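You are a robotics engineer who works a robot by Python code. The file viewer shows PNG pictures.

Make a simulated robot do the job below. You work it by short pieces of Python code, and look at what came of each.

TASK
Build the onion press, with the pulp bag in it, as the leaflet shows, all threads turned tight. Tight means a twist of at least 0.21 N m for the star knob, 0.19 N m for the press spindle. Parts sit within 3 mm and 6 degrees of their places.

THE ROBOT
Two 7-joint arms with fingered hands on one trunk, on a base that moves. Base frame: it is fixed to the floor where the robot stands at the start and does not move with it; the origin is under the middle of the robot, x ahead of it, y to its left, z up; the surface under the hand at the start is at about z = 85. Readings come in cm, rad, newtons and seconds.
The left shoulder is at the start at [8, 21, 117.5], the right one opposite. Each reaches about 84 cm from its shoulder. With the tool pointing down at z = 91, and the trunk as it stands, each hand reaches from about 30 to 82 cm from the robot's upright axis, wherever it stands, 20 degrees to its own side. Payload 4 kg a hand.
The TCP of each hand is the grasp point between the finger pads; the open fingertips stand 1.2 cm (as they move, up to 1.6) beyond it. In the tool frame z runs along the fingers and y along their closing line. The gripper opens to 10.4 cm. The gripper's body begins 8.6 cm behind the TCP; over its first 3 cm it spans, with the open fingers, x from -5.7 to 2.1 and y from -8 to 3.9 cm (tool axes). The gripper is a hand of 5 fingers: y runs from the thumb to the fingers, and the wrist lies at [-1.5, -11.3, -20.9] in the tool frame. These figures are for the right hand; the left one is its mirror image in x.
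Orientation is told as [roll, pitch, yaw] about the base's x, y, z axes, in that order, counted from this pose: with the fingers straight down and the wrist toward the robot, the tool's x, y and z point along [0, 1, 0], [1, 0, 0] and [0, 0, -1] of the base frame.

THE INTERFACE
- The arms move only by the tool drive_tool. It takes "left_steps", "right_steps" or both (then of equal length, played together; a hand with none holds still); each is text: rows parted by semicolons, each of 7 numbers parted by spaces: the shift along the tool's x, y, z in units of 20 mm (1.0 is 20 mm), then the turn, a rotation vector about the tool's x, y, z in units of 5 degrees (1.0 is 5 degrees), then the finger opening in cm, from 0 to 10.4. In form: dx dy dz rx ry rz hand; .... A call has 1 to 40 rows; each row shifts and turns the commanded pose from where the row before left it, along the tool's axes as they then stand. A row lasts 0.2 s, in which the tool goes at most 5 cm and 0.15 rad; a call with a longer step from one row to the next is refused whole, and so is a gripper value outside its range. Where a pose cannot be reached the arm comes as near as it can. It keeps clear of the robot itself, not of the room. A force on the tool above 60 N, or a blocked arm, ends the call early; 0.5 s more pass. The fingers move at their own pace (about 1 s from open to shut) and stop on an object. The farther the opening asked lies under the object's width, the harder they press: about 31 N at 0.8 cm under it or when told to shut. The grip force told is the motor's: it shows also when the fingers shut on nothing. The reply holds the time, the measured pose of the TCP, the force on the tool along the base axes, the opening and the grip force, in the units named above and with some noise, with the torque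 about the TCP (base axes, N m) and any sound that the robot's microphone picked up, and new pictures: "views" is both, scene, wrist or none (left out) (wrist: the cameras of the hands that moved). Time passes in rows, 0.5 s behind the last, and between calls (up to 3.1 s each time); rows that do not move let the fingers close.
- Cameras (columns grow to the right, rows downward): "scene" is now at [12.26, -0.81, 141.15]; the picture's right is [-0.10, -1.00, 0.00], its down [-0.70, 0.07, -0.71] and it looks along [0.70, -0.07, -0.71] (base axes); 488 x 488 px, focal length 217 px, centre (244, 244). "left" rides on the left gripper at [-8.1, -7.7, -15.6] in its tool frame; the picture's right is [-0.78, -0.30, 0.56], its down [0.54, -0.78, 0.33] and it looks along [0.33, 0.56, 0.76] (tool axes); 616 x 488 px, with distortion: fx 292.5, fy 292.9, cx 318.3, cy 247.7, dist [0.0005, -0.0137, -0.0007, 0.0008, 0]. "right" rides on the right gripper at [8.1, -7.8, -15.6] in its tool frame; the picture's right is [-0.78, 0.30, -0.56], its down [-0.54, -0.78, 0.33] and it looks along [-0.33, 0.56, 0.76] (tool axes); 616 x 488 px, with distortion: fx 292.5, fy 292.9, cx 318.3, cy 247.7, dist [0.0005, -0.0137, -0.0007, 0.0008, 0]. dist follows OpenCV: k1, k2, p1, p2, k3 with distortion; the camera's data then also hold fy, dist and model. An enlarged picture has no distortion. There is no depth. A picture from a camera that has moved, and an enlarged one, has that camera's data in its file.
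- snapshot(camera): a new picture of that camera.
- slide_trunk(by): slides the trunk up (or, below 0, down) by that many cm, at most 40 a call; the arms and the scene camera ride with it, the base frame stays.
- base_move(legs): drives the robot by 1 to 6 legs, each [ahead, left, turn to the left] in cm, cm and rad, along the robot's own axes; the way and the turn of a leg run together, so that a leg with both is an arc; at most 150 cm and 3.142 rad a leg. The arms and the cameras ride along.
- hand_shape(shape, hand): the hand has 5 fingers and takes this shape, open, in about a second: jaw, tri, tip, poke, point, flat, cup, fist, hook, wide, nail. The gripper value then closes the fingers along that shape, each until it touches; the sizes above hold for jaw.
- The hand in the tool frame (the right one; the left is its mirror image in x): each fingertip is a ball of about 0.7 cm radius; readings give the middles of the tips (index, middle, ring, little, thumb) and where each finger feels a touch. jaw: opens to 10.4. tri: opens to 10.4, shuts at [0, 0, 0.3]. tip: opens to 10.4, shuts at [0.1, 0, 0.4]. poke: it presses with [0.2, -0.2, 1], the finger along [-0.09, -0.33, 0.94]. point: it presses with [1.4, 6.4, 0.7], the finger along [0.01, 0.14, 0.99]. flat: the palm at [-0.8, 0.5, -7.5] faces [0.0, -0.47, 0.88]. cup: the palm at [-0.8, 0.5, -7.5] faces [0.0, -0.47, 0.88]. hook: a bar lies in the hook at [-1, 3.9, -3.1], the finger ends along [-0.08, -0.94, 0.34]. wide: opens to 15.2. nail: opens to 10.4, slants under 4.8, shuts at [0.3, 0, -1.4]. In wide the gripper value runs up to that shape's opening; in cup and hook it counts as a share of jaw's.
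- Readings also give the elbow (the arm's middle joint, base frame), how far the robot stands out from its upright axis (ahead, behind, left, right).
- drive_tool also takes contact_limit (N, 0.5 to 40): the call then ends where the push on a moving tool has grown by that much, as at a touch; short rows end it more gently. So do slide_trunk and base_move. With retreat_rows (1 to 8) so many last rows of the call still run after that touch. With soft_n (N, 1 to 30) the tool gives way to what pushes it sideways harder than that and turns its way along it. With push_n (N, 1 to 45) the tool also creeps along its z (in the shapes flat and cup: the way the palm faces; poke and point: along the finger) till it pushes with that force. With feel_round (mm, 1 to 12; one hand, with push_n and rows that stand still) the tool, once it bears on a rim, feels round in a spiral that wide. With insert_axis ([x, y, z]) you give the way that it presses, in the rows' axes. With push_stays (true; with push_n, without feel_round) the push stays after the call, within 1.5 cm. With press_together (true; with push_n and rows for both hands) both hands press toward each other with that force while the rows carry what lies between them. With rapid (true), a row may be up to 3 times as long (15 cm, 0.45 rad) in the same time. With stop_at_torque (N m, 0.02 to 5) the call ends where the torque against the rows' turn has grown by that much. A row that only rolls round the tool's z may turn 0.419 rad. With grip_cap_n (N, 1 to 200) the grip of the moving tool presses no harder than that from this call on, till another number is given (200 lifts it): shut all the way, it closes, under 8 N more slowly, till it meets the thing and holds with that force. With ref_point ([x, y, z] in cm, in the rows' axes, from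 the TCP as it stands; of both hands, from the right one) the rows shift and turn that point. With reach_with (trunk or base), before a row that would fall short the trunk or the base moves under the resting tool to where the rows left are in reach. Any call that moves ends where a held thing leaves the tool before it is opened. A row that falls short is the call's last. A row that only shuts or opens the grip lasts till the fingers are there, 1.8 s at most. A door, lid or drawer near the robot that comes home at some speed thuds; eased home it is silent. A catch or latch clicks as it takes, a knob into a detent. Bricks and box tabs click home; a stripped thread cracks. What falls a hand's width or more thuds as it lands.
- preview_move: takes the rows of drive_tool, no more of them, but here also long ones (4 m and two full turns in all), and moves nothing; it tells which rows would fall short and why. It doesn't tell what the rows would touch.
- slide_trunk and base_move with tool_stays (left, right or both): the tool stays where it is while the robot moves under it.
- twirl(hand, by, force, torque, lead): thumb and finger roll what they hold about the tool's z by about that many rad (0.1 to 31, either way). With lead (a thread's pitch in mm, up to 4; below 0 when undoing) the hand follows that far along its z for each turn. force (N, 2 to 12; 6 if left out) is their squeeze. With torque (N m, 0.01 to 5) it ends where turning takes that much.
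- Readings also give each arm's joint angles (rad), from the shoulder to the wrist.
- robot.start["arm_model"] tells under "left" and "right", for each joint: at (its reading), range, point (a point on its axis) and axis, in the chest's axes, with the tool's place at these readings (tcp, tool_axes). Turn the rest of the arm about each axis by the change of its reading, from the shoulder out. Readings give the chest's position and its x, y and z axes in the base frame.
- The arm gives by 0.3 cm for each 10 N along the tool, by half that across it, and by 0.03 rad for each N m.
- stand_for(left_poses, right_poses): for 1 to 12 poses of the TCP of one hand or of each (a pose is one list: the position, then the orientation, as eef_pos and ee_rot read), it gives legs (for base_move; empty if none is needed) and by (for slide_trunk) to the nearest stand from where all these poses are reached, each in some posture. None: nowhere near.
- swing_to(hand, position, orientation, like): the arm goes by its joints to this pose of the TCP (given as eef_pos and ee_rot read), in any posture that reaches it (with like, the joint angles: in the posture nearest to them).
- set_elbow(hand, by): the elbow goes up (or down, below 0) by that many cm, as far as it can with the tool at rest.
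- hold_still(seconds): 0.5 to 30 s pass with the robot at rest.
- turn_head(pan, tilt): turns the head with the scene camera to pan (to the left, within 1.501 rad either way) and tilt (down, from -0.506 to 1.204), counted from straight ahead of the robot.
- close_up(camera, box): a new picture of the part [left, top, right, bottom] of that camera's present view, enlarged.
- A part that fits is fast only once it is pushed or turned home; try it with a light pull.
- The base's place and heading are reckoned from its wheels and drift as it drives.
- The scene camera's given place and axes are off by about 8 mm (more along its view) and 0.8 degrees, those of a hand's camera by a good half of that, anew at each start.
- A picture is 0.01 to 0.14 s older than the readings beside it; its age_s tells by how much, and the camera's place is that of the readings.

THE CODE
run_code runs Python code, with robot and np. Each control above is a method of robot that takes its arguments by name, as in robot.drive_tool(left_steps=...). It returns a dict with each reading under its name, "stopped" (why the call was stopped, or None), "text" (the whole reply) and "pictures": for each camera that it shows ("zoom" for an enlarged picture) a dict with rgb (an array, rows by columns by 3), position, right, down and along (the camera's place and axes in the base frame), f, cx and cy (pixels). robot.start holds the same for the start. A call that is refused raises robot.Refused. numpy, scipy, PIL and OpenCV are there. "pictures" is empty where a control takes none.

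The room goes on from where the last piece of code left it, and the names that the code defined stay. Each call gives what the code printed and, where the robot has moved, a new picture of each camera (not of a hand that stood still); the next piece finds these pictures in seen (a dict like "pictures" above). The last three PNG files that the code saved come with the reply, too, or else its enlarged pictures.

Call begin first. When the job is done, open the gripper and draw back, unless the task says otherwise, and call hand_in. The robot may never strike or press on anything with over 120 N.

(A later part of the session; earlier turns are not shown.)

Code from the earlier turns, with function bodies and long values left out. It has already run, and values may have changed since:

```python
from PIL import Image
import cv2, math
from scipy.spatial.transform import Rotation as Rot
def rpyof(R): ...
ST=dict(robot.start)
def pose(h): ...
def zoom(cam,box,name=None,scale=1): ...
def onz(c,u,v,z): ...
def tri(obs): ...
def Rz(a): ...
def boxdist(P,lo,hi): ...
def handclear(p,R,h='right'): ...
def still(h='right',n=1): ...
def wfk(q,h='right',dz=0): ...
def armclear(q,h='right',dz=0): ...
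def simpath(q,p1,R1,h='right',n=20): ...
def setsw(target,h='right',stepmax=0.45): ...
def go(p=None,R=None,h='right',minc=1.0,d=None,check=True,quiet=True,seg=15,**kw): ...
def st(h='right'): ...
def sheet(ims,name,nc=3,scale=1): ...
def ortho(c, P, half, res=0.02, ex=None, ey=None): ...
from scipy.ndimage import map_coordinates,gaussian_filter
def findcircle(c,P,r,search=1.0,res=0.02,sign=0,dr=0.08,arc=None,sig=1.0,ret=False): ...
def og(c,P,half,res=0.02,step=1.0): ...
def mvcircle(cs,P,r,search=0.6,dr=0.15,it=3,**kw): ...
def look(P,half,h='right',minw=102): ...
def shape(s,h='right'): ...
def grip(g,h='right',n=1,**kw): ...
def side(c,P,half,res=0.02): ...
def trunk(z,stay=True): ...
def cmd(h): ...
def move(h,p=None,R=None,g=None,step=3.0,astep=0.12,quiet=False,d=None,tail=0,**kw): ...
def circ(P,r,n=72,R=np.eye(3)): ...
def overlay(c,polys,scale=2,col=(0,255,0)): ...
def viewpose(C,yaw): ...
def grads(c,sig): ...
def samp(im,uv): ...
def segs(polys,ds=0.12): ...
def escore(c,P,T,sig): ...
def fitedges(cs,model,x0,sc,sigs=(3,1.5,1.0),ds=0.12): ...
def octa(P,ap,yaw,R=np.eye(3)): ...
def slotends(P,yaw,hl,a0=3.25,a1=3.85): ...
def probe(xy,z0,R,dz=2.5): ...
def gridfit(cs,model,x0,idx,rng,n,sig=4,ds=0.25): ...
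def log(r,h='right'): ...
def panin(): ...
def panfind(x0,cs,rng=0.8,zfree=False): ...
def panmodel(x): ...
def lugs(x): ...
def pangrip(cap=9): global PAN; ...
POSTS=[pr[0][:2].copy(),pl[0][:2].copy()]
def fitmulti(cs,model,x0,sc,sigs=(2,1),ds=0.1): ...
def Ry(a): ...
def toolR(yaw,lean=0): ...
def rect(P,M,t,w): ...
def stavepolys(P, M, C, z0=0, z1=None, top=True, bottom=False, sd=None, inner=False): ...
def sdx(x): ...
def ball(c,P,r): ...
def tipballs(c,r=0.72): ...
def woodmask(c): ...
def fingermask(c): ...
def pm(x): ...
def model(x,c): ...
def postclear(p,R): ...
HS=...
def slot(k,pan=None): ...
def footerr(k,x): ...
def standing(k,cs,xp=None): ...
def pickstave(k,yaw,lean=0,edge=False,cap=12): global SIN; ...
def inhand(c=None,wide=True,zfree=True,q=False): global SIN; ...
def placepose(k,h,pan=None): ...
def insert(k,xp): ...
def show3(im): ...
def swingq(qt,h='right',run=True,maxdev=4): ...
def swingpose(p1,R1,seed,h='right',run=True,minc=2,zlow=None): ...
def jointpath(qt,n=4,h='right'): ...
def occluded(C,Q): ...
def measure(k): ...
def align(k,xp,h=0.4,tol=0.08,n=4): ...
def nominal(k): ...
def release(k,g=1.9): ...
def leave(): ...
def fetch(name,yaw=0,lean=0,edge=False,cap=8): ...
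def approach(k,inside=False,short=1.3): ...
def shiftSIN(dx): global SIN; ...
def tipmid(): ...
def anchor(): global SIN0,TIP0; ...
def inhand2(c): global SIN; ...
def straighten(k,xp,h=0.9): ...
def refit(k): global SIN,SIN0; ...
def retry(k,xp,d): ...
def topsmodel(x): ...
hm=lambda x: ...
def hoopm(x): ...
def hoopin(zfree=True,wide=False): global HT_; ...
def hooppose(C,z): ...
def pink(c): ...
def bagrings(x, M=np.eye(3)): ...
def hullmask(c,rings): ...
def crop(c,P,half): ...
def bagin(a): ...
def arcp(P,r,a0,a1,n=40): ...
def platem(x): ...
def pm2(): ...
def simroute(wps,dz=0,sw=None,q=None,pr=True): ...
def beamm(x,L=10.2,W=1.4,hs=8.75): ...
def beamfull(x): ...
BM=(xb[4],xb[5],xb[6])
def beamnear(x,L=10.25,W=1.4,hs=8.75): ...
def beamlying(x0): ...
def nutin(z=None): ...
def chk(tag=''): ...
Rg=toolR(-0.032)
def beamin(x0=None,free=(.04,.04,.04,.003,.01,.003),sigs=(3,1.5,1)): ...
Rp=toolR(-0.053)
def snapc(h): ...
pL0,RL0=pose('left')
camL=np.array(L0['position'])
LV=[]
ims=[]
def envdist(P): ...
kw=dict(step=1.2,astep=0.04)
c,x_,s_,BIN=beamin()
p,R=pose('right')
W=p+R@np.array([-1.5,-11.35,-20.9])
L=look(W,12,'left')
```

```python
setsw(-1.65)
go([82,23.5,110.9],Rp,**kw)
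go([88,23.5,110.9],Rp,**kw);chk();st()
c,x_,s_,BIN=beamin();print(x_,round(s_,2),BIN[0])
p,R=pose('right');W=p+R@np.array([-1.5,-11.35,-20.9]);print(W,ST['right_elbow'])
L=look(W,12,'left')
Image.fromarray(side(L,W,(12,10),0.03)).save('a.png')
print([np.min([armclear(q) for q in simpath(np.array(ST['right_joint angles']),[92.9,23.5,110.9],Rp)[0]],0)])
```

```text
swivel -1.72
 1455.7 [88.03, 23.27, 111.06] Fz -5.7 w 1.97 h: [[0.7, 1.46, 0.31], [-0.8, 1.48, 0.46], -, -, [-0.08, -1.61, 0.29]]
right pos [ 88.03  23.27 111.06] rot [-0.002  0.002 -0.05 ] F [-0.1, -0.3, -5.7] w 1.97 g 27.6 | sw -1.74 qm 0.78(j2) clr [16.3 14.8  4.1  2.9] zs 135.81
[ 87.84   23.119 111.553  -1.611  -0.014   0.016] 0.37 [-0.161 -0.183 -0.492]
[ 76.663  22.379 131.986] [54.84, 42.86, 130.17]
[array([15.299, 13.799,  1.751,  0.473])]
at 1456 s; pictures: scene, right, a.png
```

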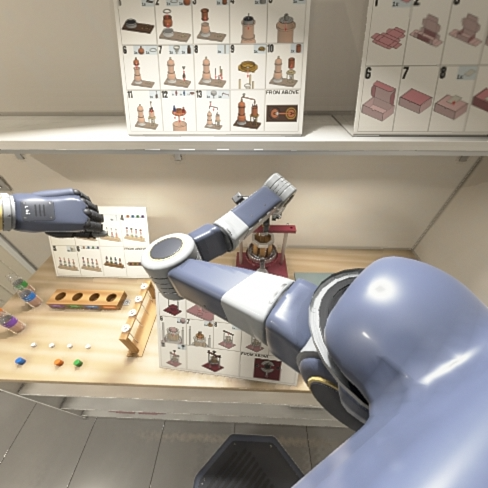

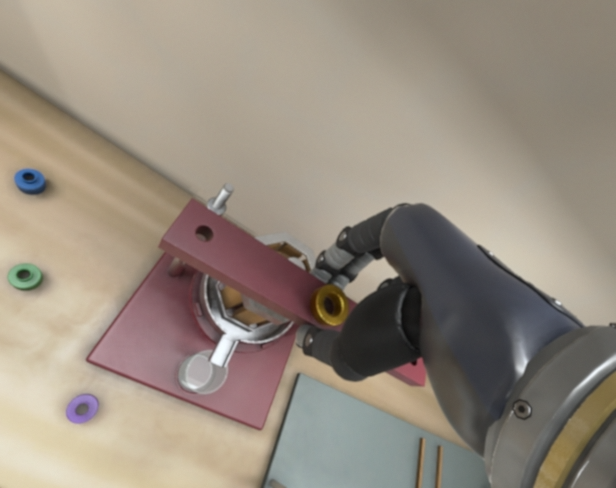

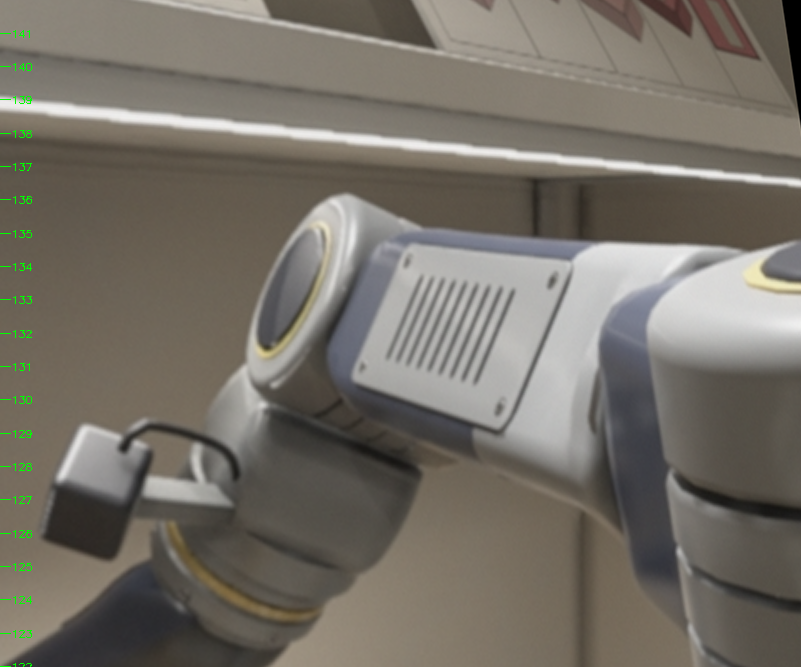

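```python
HS[6]=((-1.5,-11.35,-20.9),4.6);HS[5]=((-1.5,-7.1,-15.3),4.2)
def armclear(q,h='right',dz=0):
    p,R,pts,ax=wfk(q,h,dz);S,E,W=pts[1],pts[3],pts[5];ts=np.linspace(0,1,10)[:,None]
    up=envdist(S+ts*(E-S)).min()-5.5;el=envdist(E)-7;fo=(envdist(E+ts*(W-E))-(5.2-0.8*ts[:,0])).min()
    return np.array([up,el,fo,handclear(p,R,h)[1:].min()])
go([88.5,23.5,111.3],Rp,**kw)
go([92.85,23.55,111.3],Rp,step=0.8,contact_limit=4);chk();st()
c,x_,s_,BIN=beamin();print(x_,round(s_,2),BIN[0])
def holes(x):
    M=Rz(x[3])@Rot.from_rotvec([x[4],x[5],0]).as_matrix();return [np.array(x[:3])+M@[s*BM[2],0,-1.35] for s in (-1,1)]
print(holes(x_),POSTS)
def postm(P): return [circ([P[0],P[1],106.7],0.7),circ([P[0],P[1],109.6],0.38)]
cl=look([93.1,32.2,109],3.5);cr_=look([92.2,14.8,108],3.5)
sheet([overlay(k,beamnear(x_,*BM)+postm(POSTS[0])+postm(POSTS[1]),1) for k in (cl,cr_)],'a.png',2)
L=look([92.7,23.5,109],9,'left')
Image.fromarray(side(L,[92.7,23.5,109],(10,7),0.016)).save('b.png')
```

```text
1459.5 [92.81, 23.5, 111.39] Fz -5.4 w 1.89 : [[0.89, 1.44, 0.37], [-0.94, 1.47, 0.48], -, -, [0.16, -1.56, 0.34]]
right pos [ 92.81  23.5  111.39] rot [-0.002  0.002 -0.05 ] F [-0.3, -0.2, -5.4] w 1.89 g 28.2 | sw -1.75 qm 0.77(j2) clr [15.3 13.8  1.9  1.7] zs 135.77
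[ 92.5    23.52  111.942  -1.636  -0.012   0.018] 0.38 [ 0.003 -0.312 -0.552]
[array([ 93.055,  32.311, 110.752]), array([ 91.916,  14.78 , 110.433])] [array([92.221, 14.821]), array([93.123, 32.17 ])]
at 1460 s; pictures: scene, right, a.png, b.png
```

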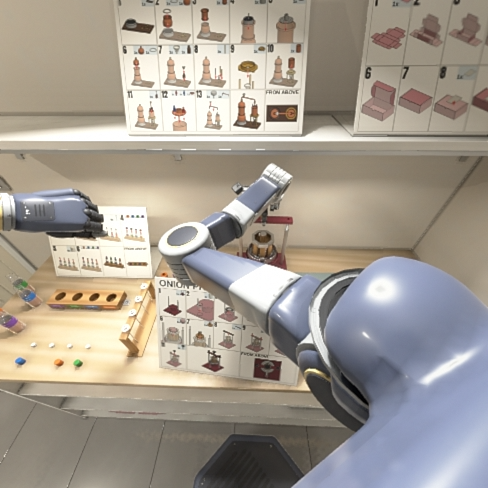

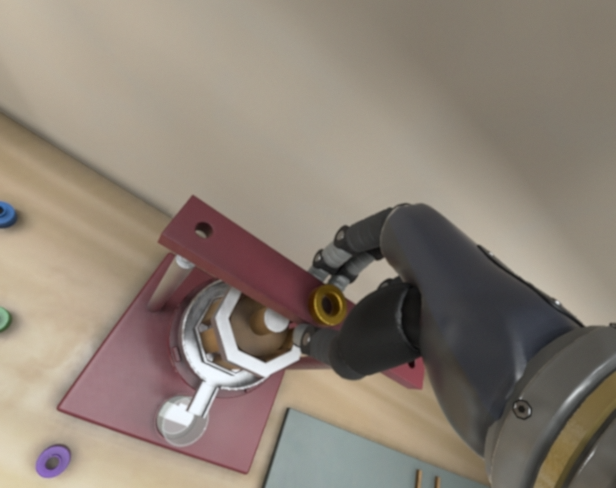

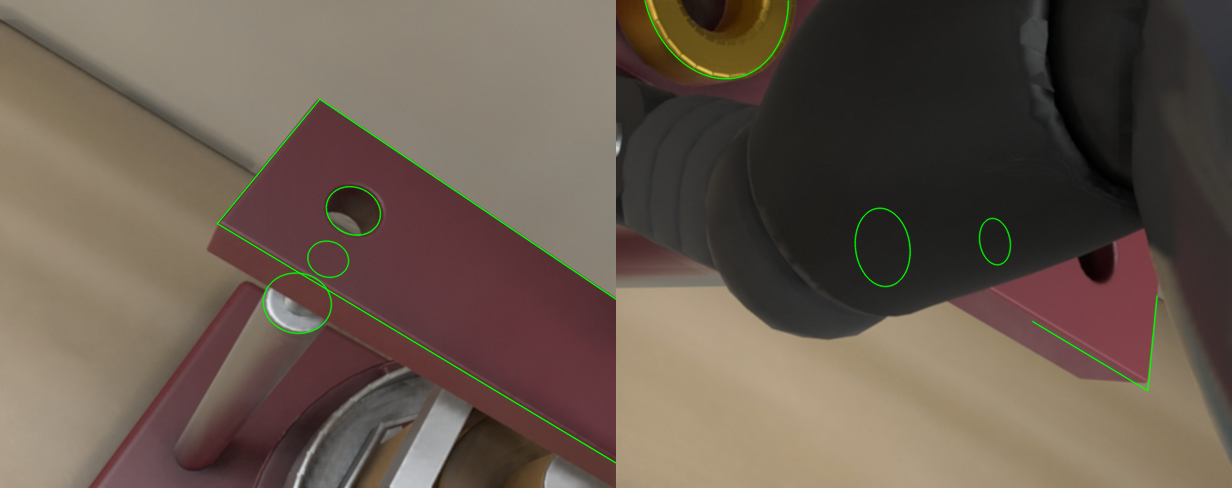

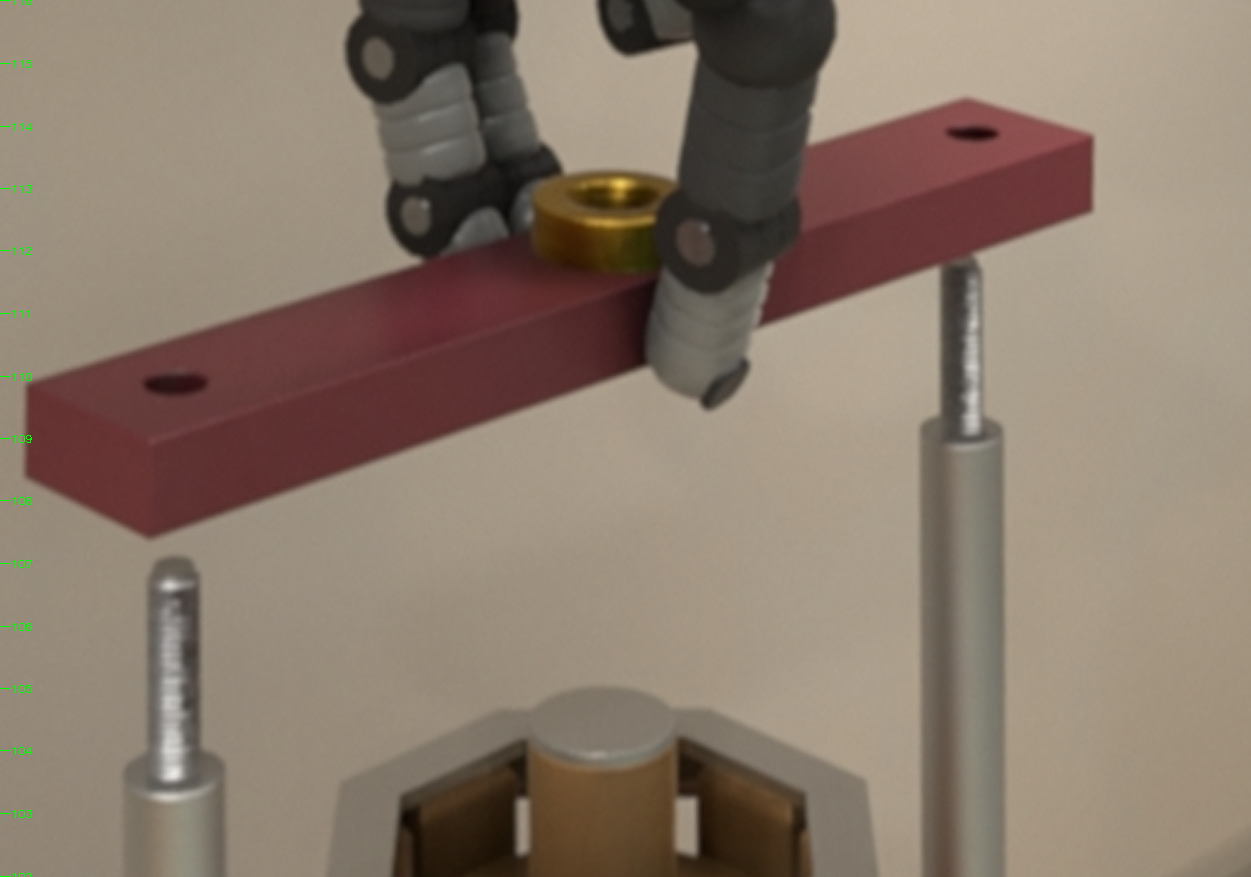

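```python
def endview(i,zh):
    P=np.array([*POSTS[i],zh]);L=look(P+[0,0,-2.2],3.6,'left');res=0.015
    d=P-L['position'];d[2]=0;d/=np.linalg.norm(d);ex=np.cross(d,[0,0,1.])
    im=ortho(L,P+[0,0,-2.6],(2.2,4.0),res,ex,[0,0,-1.]);cy,cx=im.shape[0]//2,im.shape[1]//2
    row=lambda z:int(round(cy-(z-(zh-2.6))/res))
    f=im.astype(float)
    # post edges below the shoulder
    band=f[max(0,row(106.0)):min(im.shape[0],row(105.0))].mean(0);g=np.linalg.norm(np.gradient(gaussian_filter(band,(1.5,0)),axis=0),axis=1)
    best=max(((g[a]**.5+g[a+w]**.5,a,w) for w in range(88,100) for a in range(cx-47-45,cx-47+45)));up=best[1]+best[2]/2
    # hole: dark blob
    r0,r1=row(zh+1.0),row(zh-0.9);sub=gaussian_filter(f[max(r0,0):r1].sum(2),1.0)
    k=np.zeros((21,63),np.uint8);cv2.ellipse(k,(31,10),(29,9),0,0,360,1,-1)
    sc=cv2.filter2D(sub,-1,k/k.sum());sc[:,:cx-60]=999;sc[:,cx+60:]=999;v,u=np.unravel_index(sc.argmin(),sc.shape)
    pr=sub[max(v-2,0):v+3].mean(0);gg=np.gradient(pr);a=u-45+np.argmin(gg[u-45:u-15]);b=u+15+np.argmax(gg[u+15:u+45]);uh=(a+b)/2
    o=im.copy();cv2.line(o,(int(up),0),(int(up),o.shape[0]),(0,255,0),1);cv2.circle(o,(int(uh),v+max(r0,0)),2,(255,255,0),-1)
    return (uh-up)*res,ex[:2],o,(best[2]*res,(b-a)*res)
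def beamerr(show='a.png'):
    global BIN
    c,x_,s_,BIN=beamin();H=holes(x_)
    eL,exL,imL,wl=endview(1,H[0][2]+1.35);eR,exR,imR,wr=endview(0,H[1][2]+1.35)
    cl=look([93.1,32.2,109],3.5)
    o=findcircle(cl,[*POSTS[1],106.7],0.7,0.3,dr=0,arc=(0.2,3.0))
    h=findcircle(cl,H[0]+[0,0,1.35],0.46,0.3,dr=0.02)
    dR=h[0][:2]-o[0][:2]
    # offsets hole-stud: left (xl,y), right (xr,y)
    A=np.array([[exL[0],0,exL[1]],[0,exR[0],exR[1]],[0,0,1.],[0.5,0,0]]);b=np.array([eL,eR,dR[1],0.5*dR[0]])
    sol=np.linalg.lstsq(A,b,rcond=None)[0]
    print(f"t{ST['time_s']} left cam {eL:.2f} {eR:.2f} widths {np.round(wl,2)} {np.round(wr,2)}; right cam {np.round(dR,2)} post {np.round(o[0][:2],2)} -> xl,xr,y {np.round(sol,2)}; hole z {H[0][2]:.2f} {H[1][2]:.2f} BIN {np.round(BIN[0],2)} yaw {x_[3]:.3f} model {np.round(H[0][:2]-POSTS[1],2)} {np.round(H[1][:2]-POSTS[0],2)}")
    if show: sheet([imL,imR,overlay(cl,[circ(o[0],0.7),circ(h[0],0.46)],1)[:,100:500]],show,3)
    return sol,H
sol,H=beamerr()
```

```text
t1459.5 left cam 0.01 0.18 widths [1.47 0.9 ] [1.47 0.9 ]; right cam [-0.09  0.14] post [93.18 32.13] -> xl,xr,y [-0.14 -0.33  0.13]; hole z 110.74 110.42 BIN [ 0.01 -0.31 -0.54] yaw -1.636 model [-0.07  0.14] [-0.3  -0.04]
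at 1460 s; pictures: a.png
```

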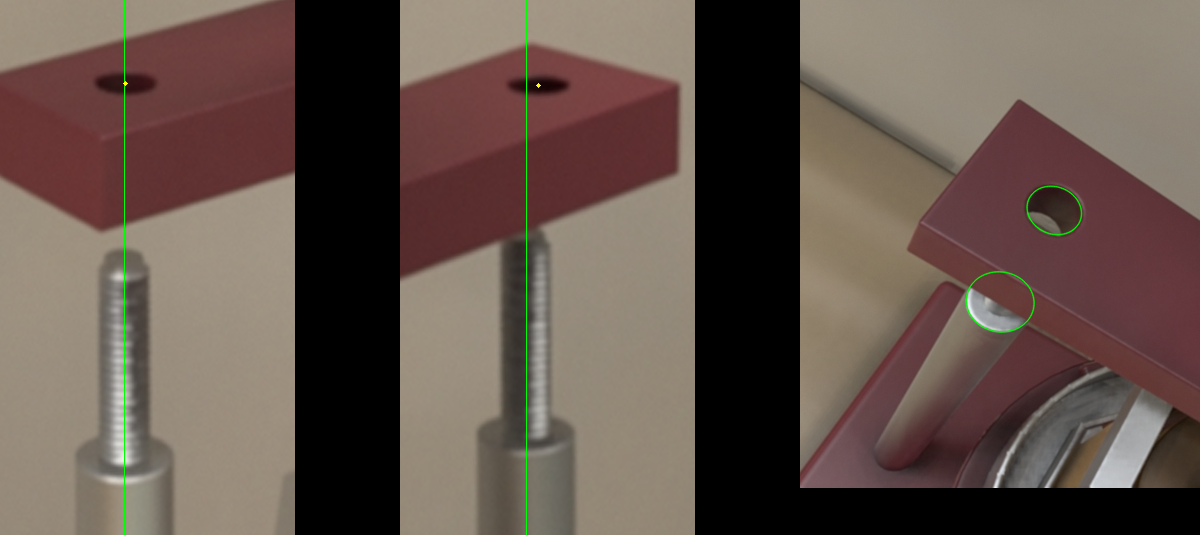

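```python
def beamcorr(sol,dz=0,gain=1.0,lim=3):
    p,R=pose('right');d=np.clip([-(sol[0]+sol[1])/2*gain,-sol[2]*gain],-0.4,0.4);dy=np.clip((sol[0]-sol[1])/17.5*gain,-0.04,0.04)
    yw=rpyof(R)[2]+dy
    pc,Rc=cmd('right')
    r=move('right',np.r_[pc[:2]+d,pc[2]+dz],Rz(dy)@Rc,step=0.3,astep=0.02,contact_limit=lim,quiet=True,tail=2);log(r);return r
r=beamcorr(sol,-0.4)
sol,H=beamerr()
```

```text
z [93.06, 23.3, 110.96] F [-0.8, -0.8, -5.9] T [-0.01, -0.02, 0.03] w 1.89 g 28.0 [[0.91, 1.83, 0.43], [-0.95, 1.69, 0.38], [-2.53, -0.43, -6.54], [-3.63, -0.5, -7.12], [0.12, -2.09, 0.22]] ['[[0.92, 1.44, 0.39], [-0.89, 1.45, 0.41], -, -, [0.03, -1.61, 0.25]]'] 
t1460.5 left cam -0.06 0.07 widths [1.48 0.88] [1.47 0.9 ]; right cam [0.17 0.02] post [93.12 32.21] -> xl,xr,y [ 0.11 -0.1   0.01]; hole z 110.28 109.97 BIN [ 0.16 -0.38 -0.52] yaw -1.636 model [0.13 0.1 ] [-0.11 -0.08]
at 1461 s; pictures: scene, right, a.png
```

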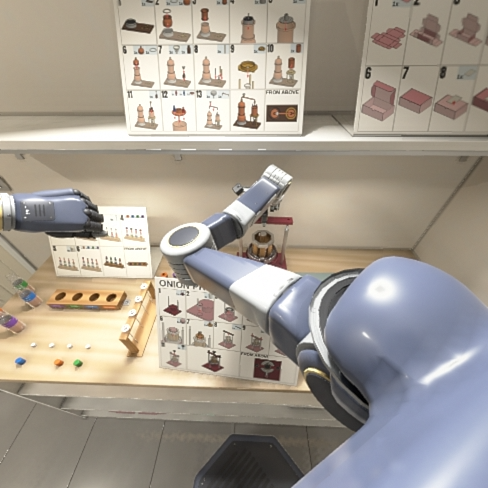

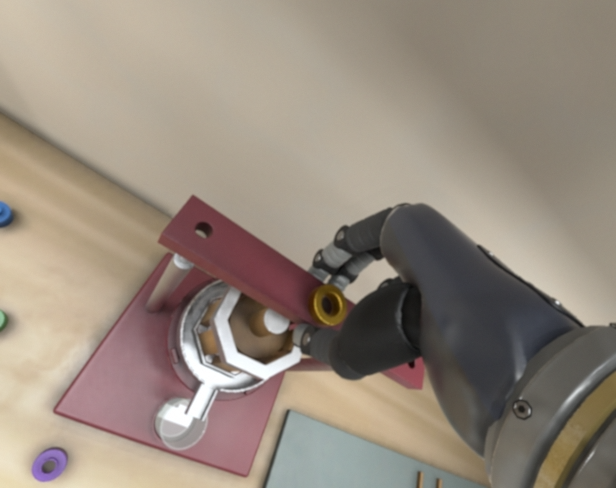

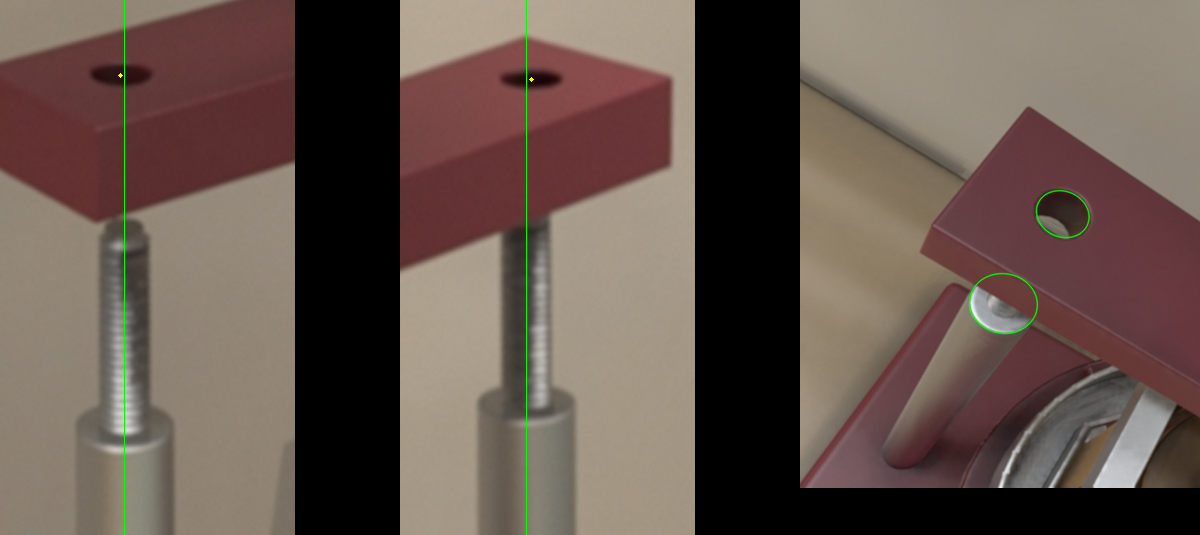

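```python
print(rpyof(pose('right')[1]),rpyof(cmd('right')[1]))
r=beamcorr(sol,-0.15)
print(rpyof(pose('right')[1]),rpyof(cmd('right')[1]))
sol,H=beamerr('a.png')
if np.abs(sol).max()<0.13:
    r=beamcorr(sol*0.5,-0.6)
    sol,H=beamerr('b.png')
```

```text
[-0.002  0.002 -0.05 ] [-0.001  0.001 -0.044]
 z [92.96, 23.42, 110.82] F [0.2, -0.1, -5.8] T [-0.02, -0.03, 0.01] w 1.87 g 28.0 [[0.91, 1.83, 0.43], [-0.84, 1.83, 0.35], [-2.53, -0.43, -6.54], [-3.63, -0.5, -7.12], [0.12, -2.09, 0.22]] ['[[0.94, 1.37, 0.37], [-0.74, 1.39, 0.43], -, -, [0.12, -1.56, 0.33]]'] 
[-0.003 -0.005 -0.036] [-0.002 -0.    -0.033]
t1461.6 left cam 0.03 -0.10 widths [1.47 0.9 ] [1.47 0.9 ]; right cam [0.18 0.04] post [93.14 32.19] -> xl,xr,y [ 0.04  0.14 -0.01]; hole z 109.82 110.48 BIN [ 0.09 -0.28 -0.68] yaw -1.642 model [0.18 0.05] [-0.17 -0.11]
at 1462 s; pictures: scene, a.png
```

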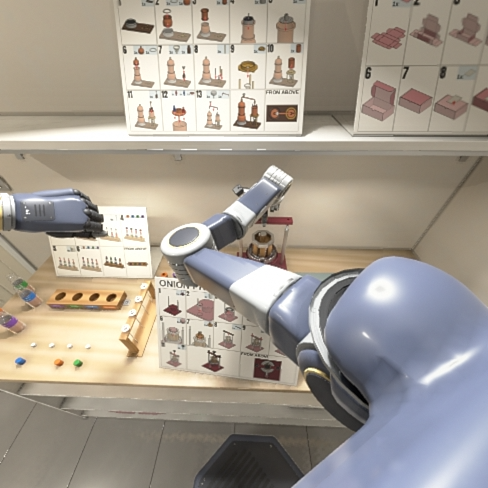

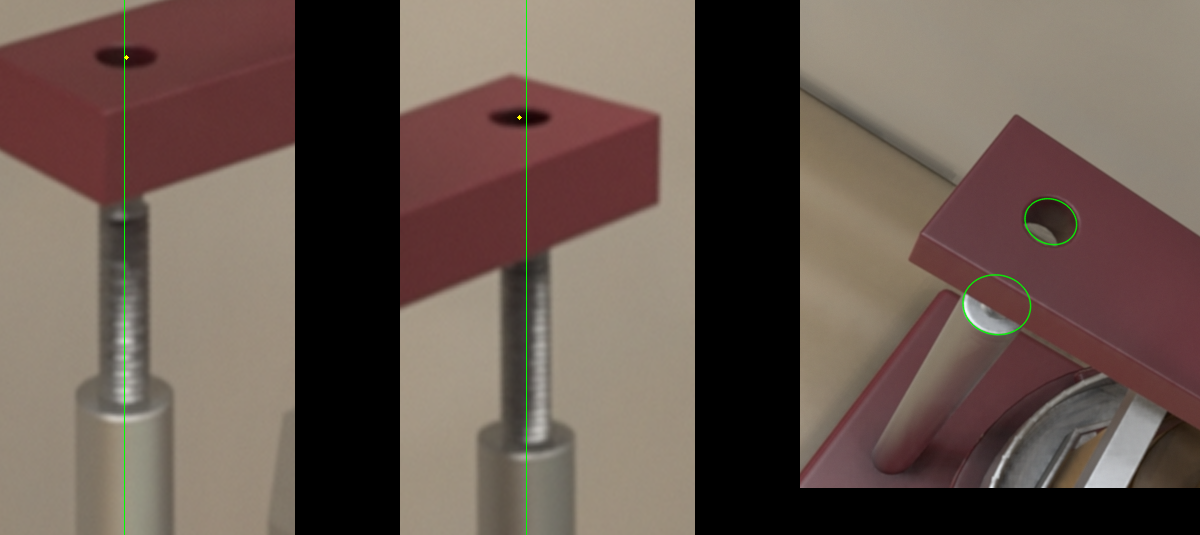

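```python
p,R=pose('right')
r=move('right',[92.97,23.40,109.9],toolR(-0.040),step=0.15,astep=0.02,contact_limit=4,quiet=True,tail=1);log(r)
L=look([92.7,23.5,109],9,'left')
Image.fromarray(side(L,[92.7,23.5,109],(10,6),0.016)).save('b.png')
cl=look([93.1,32.2,109],3.5);Image.fromarray(cl['rgb']).save('a.png')
```

```text
z [93.04, 23.36, 109.87] F [0.1, -0.3, -5.6] T [0.02, -0.02, -0.01] w 1.91 g 28.4 [[0.91, 1.83, 0.43], [-0.84, 1.83, 0.35], [-2.53, -0.43, -6.54], [-3.63, -0.5, -7.12], [0.12, -2.09, 0.22]] ['[[0.89, 1.38, 0.47], [-0.74, 1.44, 0.37], -, -, [0.11, -1.55, 0.36]]']
at 1463 s; pictures: scene, right, b.png, a.png
```

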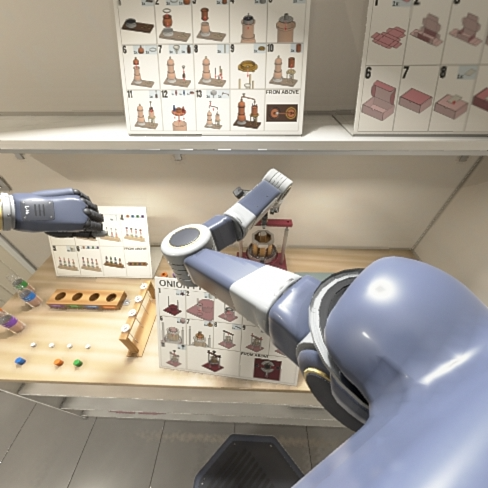

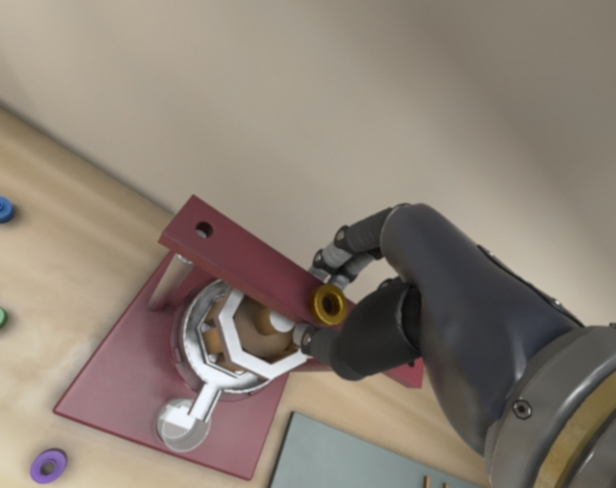

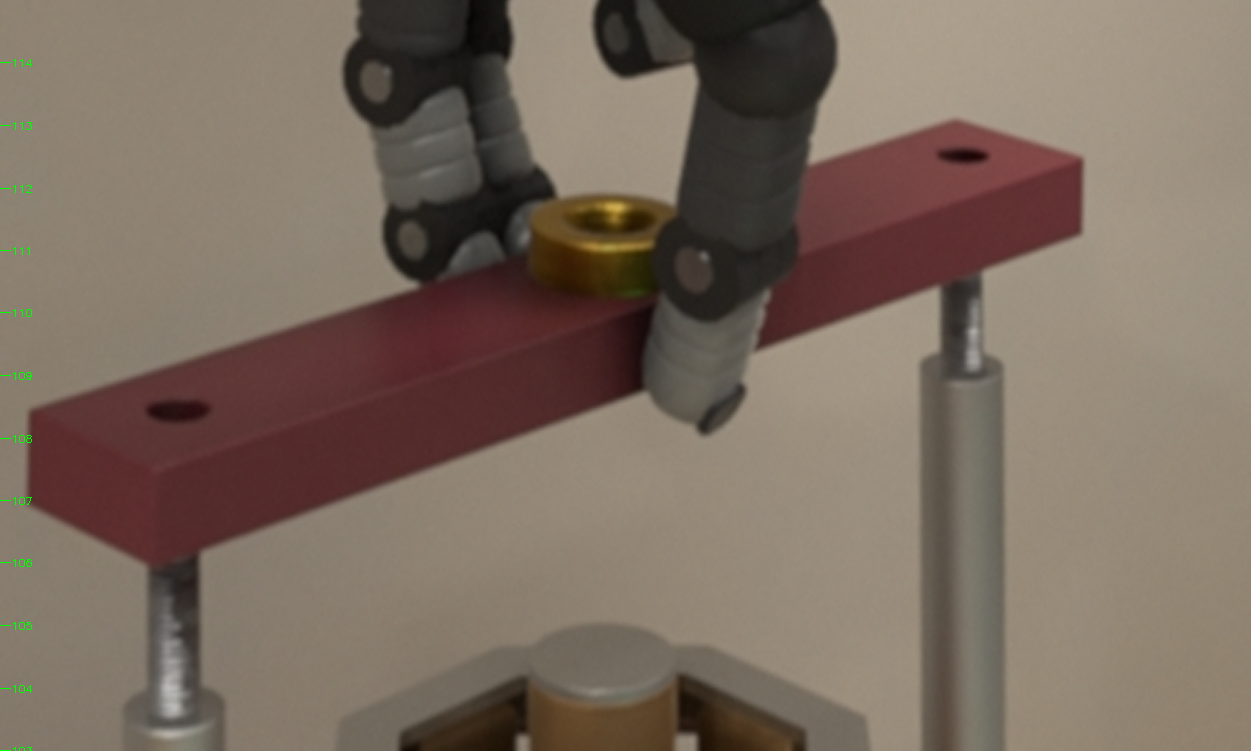

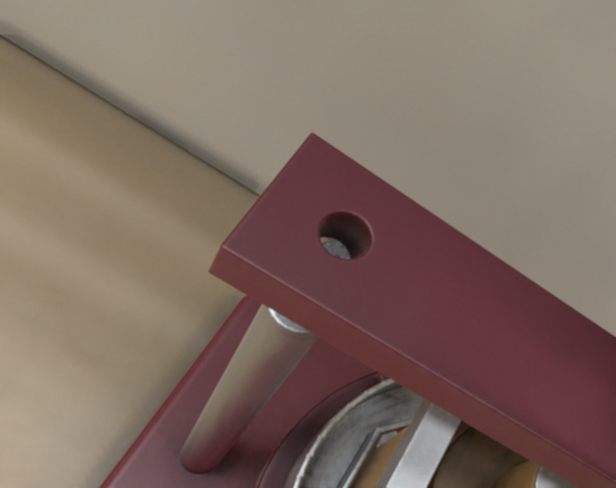

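```python
r=move('right',[93.0,23.40,107.0],toolR(-0.042),step=0.25,astep=0.02,contact_limit=6,quiet=True,tail=1);log(r)
r=still();log(r)
L=look([92.7,23.5,108],9,'left')
Image.fromarray(side(L,[92.7,23.5,108],(10,6),0.016)).save('b.png')
```

```text
z [93.0, 23.43, 107.08] F [-0.7, 0.8, -0.9] T [-0.01, -0.01, -0.01] w 1.94 g 27.9 [[0.99, 1.78, 0.44], [-0.81, 1.83, 0.25], [-2.53, -0.43, -6.54], [-3.63, -0.5, -7.12], [0.12, -2.09, 0.22]] ['[[0.97, 1.46, 0.37], [-0.74, 1.37, 0.26], -, -, [0.09, -1.63, 0.32]]'] 
 z [93.0, 23.43, 107.07] F [1.0, 0.5, 0.3] T [-0.07, 0.03, -0.07] w 1.94 g 27.6 [[0.99, 1.78, 0.44], [-0.81, 1.83, 0.25], [-2.53, -0.43, -6.54], [-3.63, -0.5, -7.12], [0.12, -2.09, 0.22]] ['[[1.06, 1.4, 0.41], [-0.78, 1.44, 0.26], -, -, [0.08, -1.62, 0.3]]']
at 1467 s; pictures: scene, right, b.png
```

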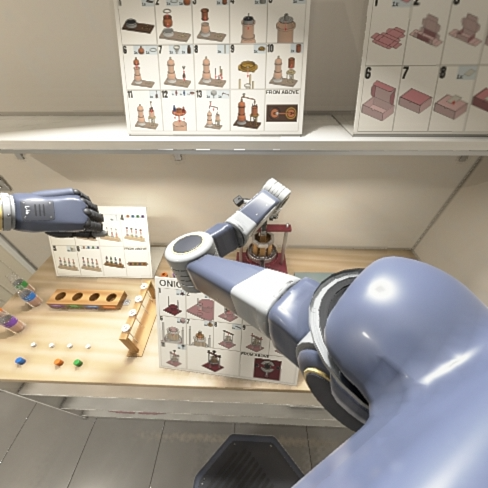

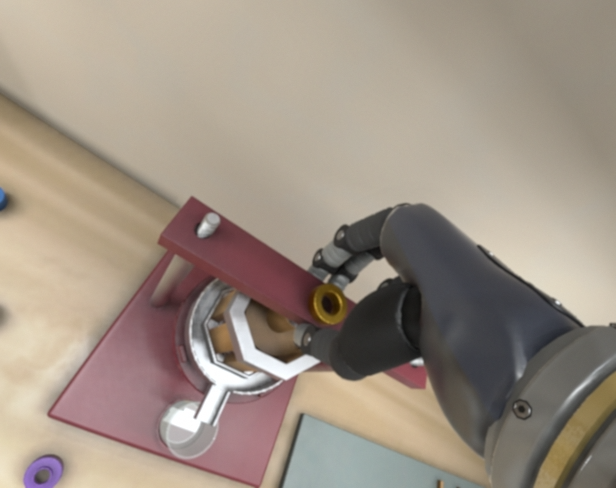

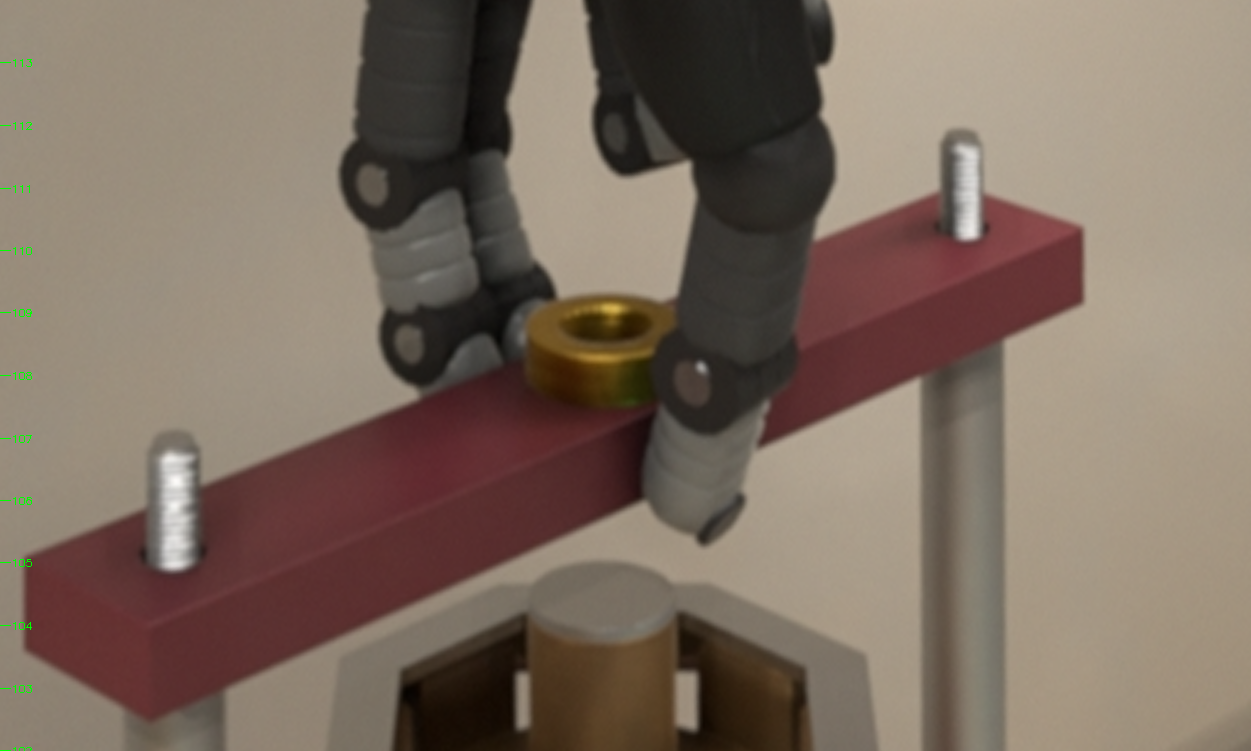

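```python
r=grip(4.4,n=2,grip_cap_n=8,quiet=True);log(r)
r=move('right',d=[0,0,4.3],step=0.7,quiet=True,contact_limit=4);log(r)
VW=[]
def views():
    still();return [look([93.1,32.2,108.8],3.5),look([92.67,23.5,108.5],3.5),look([92.2,14.8,108.8],3.5)]
go([90,23.5,111.4],Rp);VW.append(views())
go([88,14,111.4],toolR(-0.3));VW.append(views())
go([88,17,111.4],toolR(0.6));VW.append(views())
go([88,27,111.4],toolR(0.0));VW.append(views())
sheet([c['rgb'] for v in VW for c in v],'a.png',3,0.7)
```

```text
z [92.95, 23.46, 107.13] F [0.2, -1.1, 0.6] T [-0.02, -0.01, -0.01] w 4.36 g 0.0 [[0.84, 2.93, 0.44], [-0.83, 2.87, 0.4], [-2.55, -0.69, -5.58], [-3.64, -0.8, -6.33], [0.01, -3.11, 0.29]] [] 
 z [92.96, 23.41, 111.39] F [0.5, 0.2, 0.0] T [-0.02, 0.0, -0.02] w 4.34 g 0.0 [[0.84, 2.93, 0.44], [-0.83, 2.87, 0.4], [-2.48, -0.7, -5.47], [-3.62, -0.81, -6.24], [-0.06, -3.0, 0.33]] []
at 1480 s; pictures: scene, right, a.png
```

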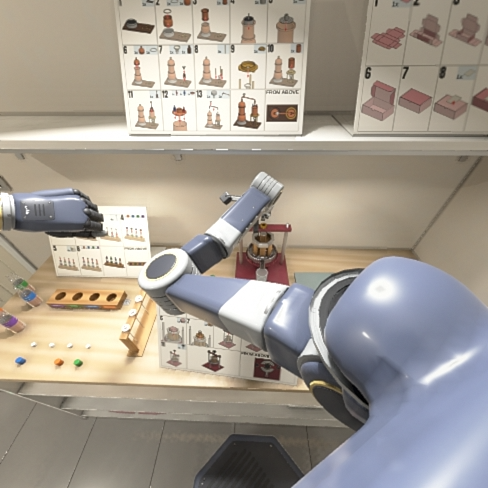

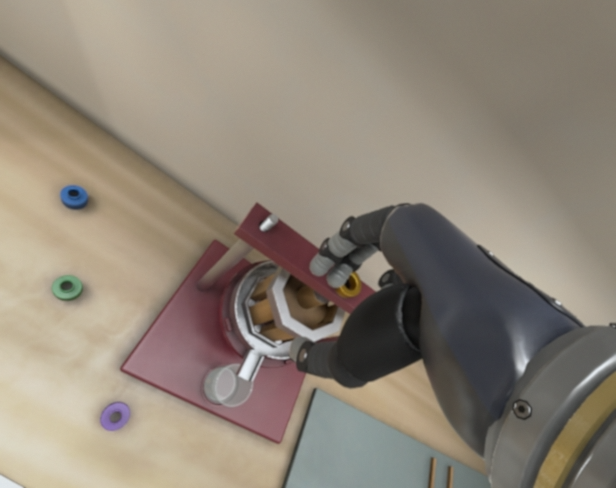

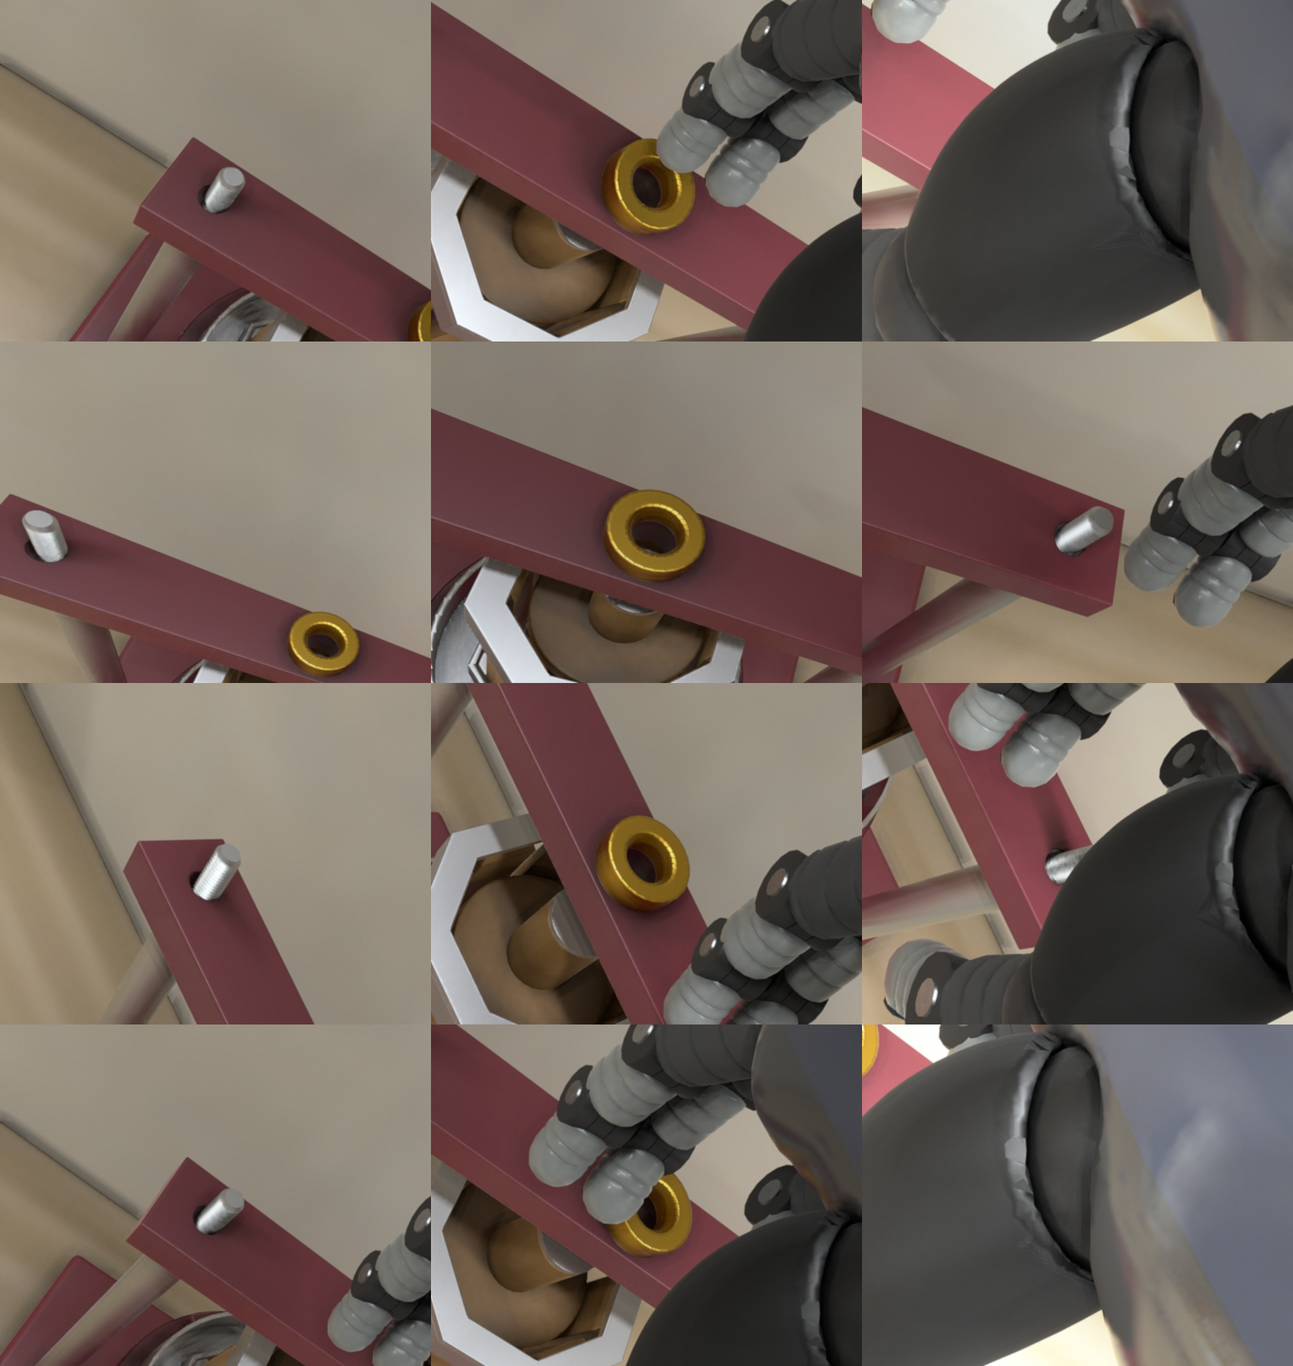

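```python
sl=tri([(VW[0][0],232/.7,176/.7),(VW[1][0],39/.7,(521-341.6)/.7),(VW[2][0],228/.7,(855-683.2)/.7),(VW[3][0],232/.7,(1197-1024.8)/.7)]);print(sl)
NUT=mvcircle([VW[i][1] for i in (0,1,2)],[92.67,23.5,108.6],1.25,0.5,dr=0.03);print(NUT)
sr=onz(VW[1][2],(1101-862.4)/.7,(518-341.6)/.7,sl[0][2]);print(sr)
go([83,22,110],toolR(0.1));go([78,14,106],toolR(0.1));go([72,-6,103],toolR(-0.2))
for dz in (2,5,8):
    print(dz);simroute([([60,-17,98],toolR(-0.5)),([56.5,-18,92],toolR(-0.05)),([56.5,-18,87.5],toolR(-0.05))],dz)
st()
```

```text
(array([ 93.477,  32.197, 109.285]), [0.027, 0.052, 0.088, 0.078])
(array([ 92.926,  23.473, 108.65 ]), 1.287, [0.087, 0.032, 0.055])
[ 92.686  14.633 109.285]
2
  e 0.0 [ 0.99  0.97  1.69  1.6  -0.32 -1.43 -1.5 ] clr [ 3.6  2.1  3.9 10.6] qm 0.53 6 sw -1.97
  e 0.02 [ 1.31  0.84  1.54  1.28 -0.24 -1.61 -1.91] clr [2.8 1.3 3.1 8.5] qm 0.4 6 sw -2.08
  e 0.0 [ 1.35  0.79  1.56  1.14 -0.21 -1.49 -1.95] clr [4.7 3.2 5.  4. ] qm 0.41 6 sw -2.07
5
  e 0.0 [ 0.99  0.92  1.72  1.54 -0.26 -1.36 -1.52] clr [ 5.5  4.   5.8 10.6] qm 0.6 6 sw -1.98
  e 0.02 [ 1.34  0.8   1.54  1.19 -0.2  -1.53 -1.92] clr [4.8 3.3 5.1 8.5] qm 0.48 6 sw -2.1
  e 0.0 [ 1.4   0.75  1.55  1.04 -0.18 -1.41 -1.97] clr [6.5 5.  6.8 4. ] qm 0.47 1 sw -2.08
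8
  e 0.0 [ 1.    0.87  1.75  1.46 -0.21 -1.29 -1.54] clr [ 7.5  6.   7.8 10.6] qm 0.66 6 sw -1.99
  e 0.0 [ 1.38  0.76  1.53  1.09 -0.17 -1.45 -1.94] clr [6.9 5.4 7.2 8.5] qm 0.49 1 sw -2.1
  e 0.01 [ 1.46  0.72  1.52  0.91 -0.16 -1.32 -1.99] clr [8.7 7.2 9.  4. ] qm 0.41 1 sw -2.07
right pos [ 72.08  -6.01 102.88] rot [ 0.002  0.    -0.199] F [0.3, -0.8, -0.5] w 4.34 g 0.1 | sw -1.93 qm 0.49(j6) clr [ 4.9  3.4  5.2 10.4] zs 134.88
at 1485 s; pictures: scene, right
```

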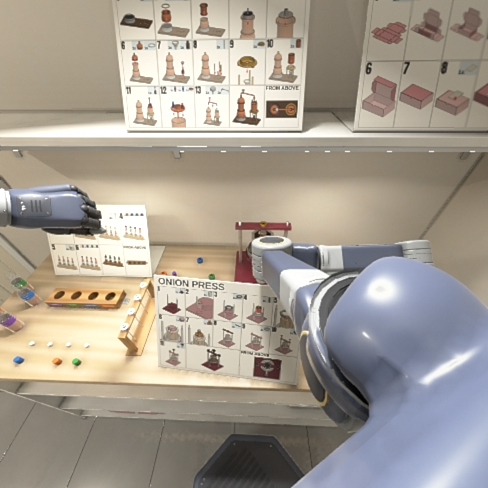

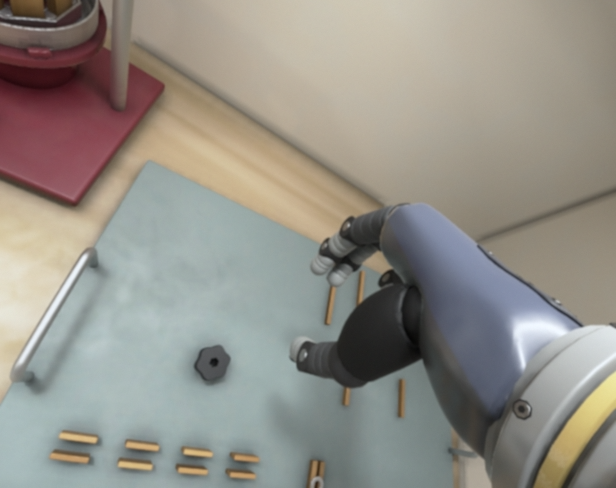

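```python
trunk(141);setsw(-1.55)
shape('tip');grip(3.5,quiet=True)
WV=[]
for p_,y_ in (([61,-20,94],-0.9),([59,-22,92],-0.3),([59.5,-19,92],0.4)):
    go(p_,toolR(y_));still();st();WV.append(look([56.5,-17,87],5))
sheet([c['rgb'] for c in WV],'a.png',3)
sheet([og(c,[56.3,-17,86.9],5,0.017) for c in WV],'b.png',3)
```

```text
swivel -1.66
right pos [ 60.99 -20.03  93.97] rot [ 0.001 -0.001 -0.899] F [-0.5, -0.2, -0.2] w 3.5 g 0.0 | sw -1.62 qm 0.58(j3) clr [10.8  9.3 10.3 10.4] zs 141.14
right pos [ 59.19 -22.02  92.01] rot [ 0.005 -0.001 -0.302] F [-0.3, 0.7, -0.7] w 3.5 g 0.0 | sw -1.81 qm 0.49(j1) clr [10.5  9.  10.8  8.4] zs 141.01
right pos [ 59.56 -19.01  91.98] rot [0.004 0.001 0.399] F [-0.6, 0.6, 0.1] w 3.5 g 0.0 | sw -1.94 qm 0.31(j1) clr [13.  11.5 13.3  8.4] zs 141.04
at 1498 s; pictures: scene, right, left, a.png, b.png
```

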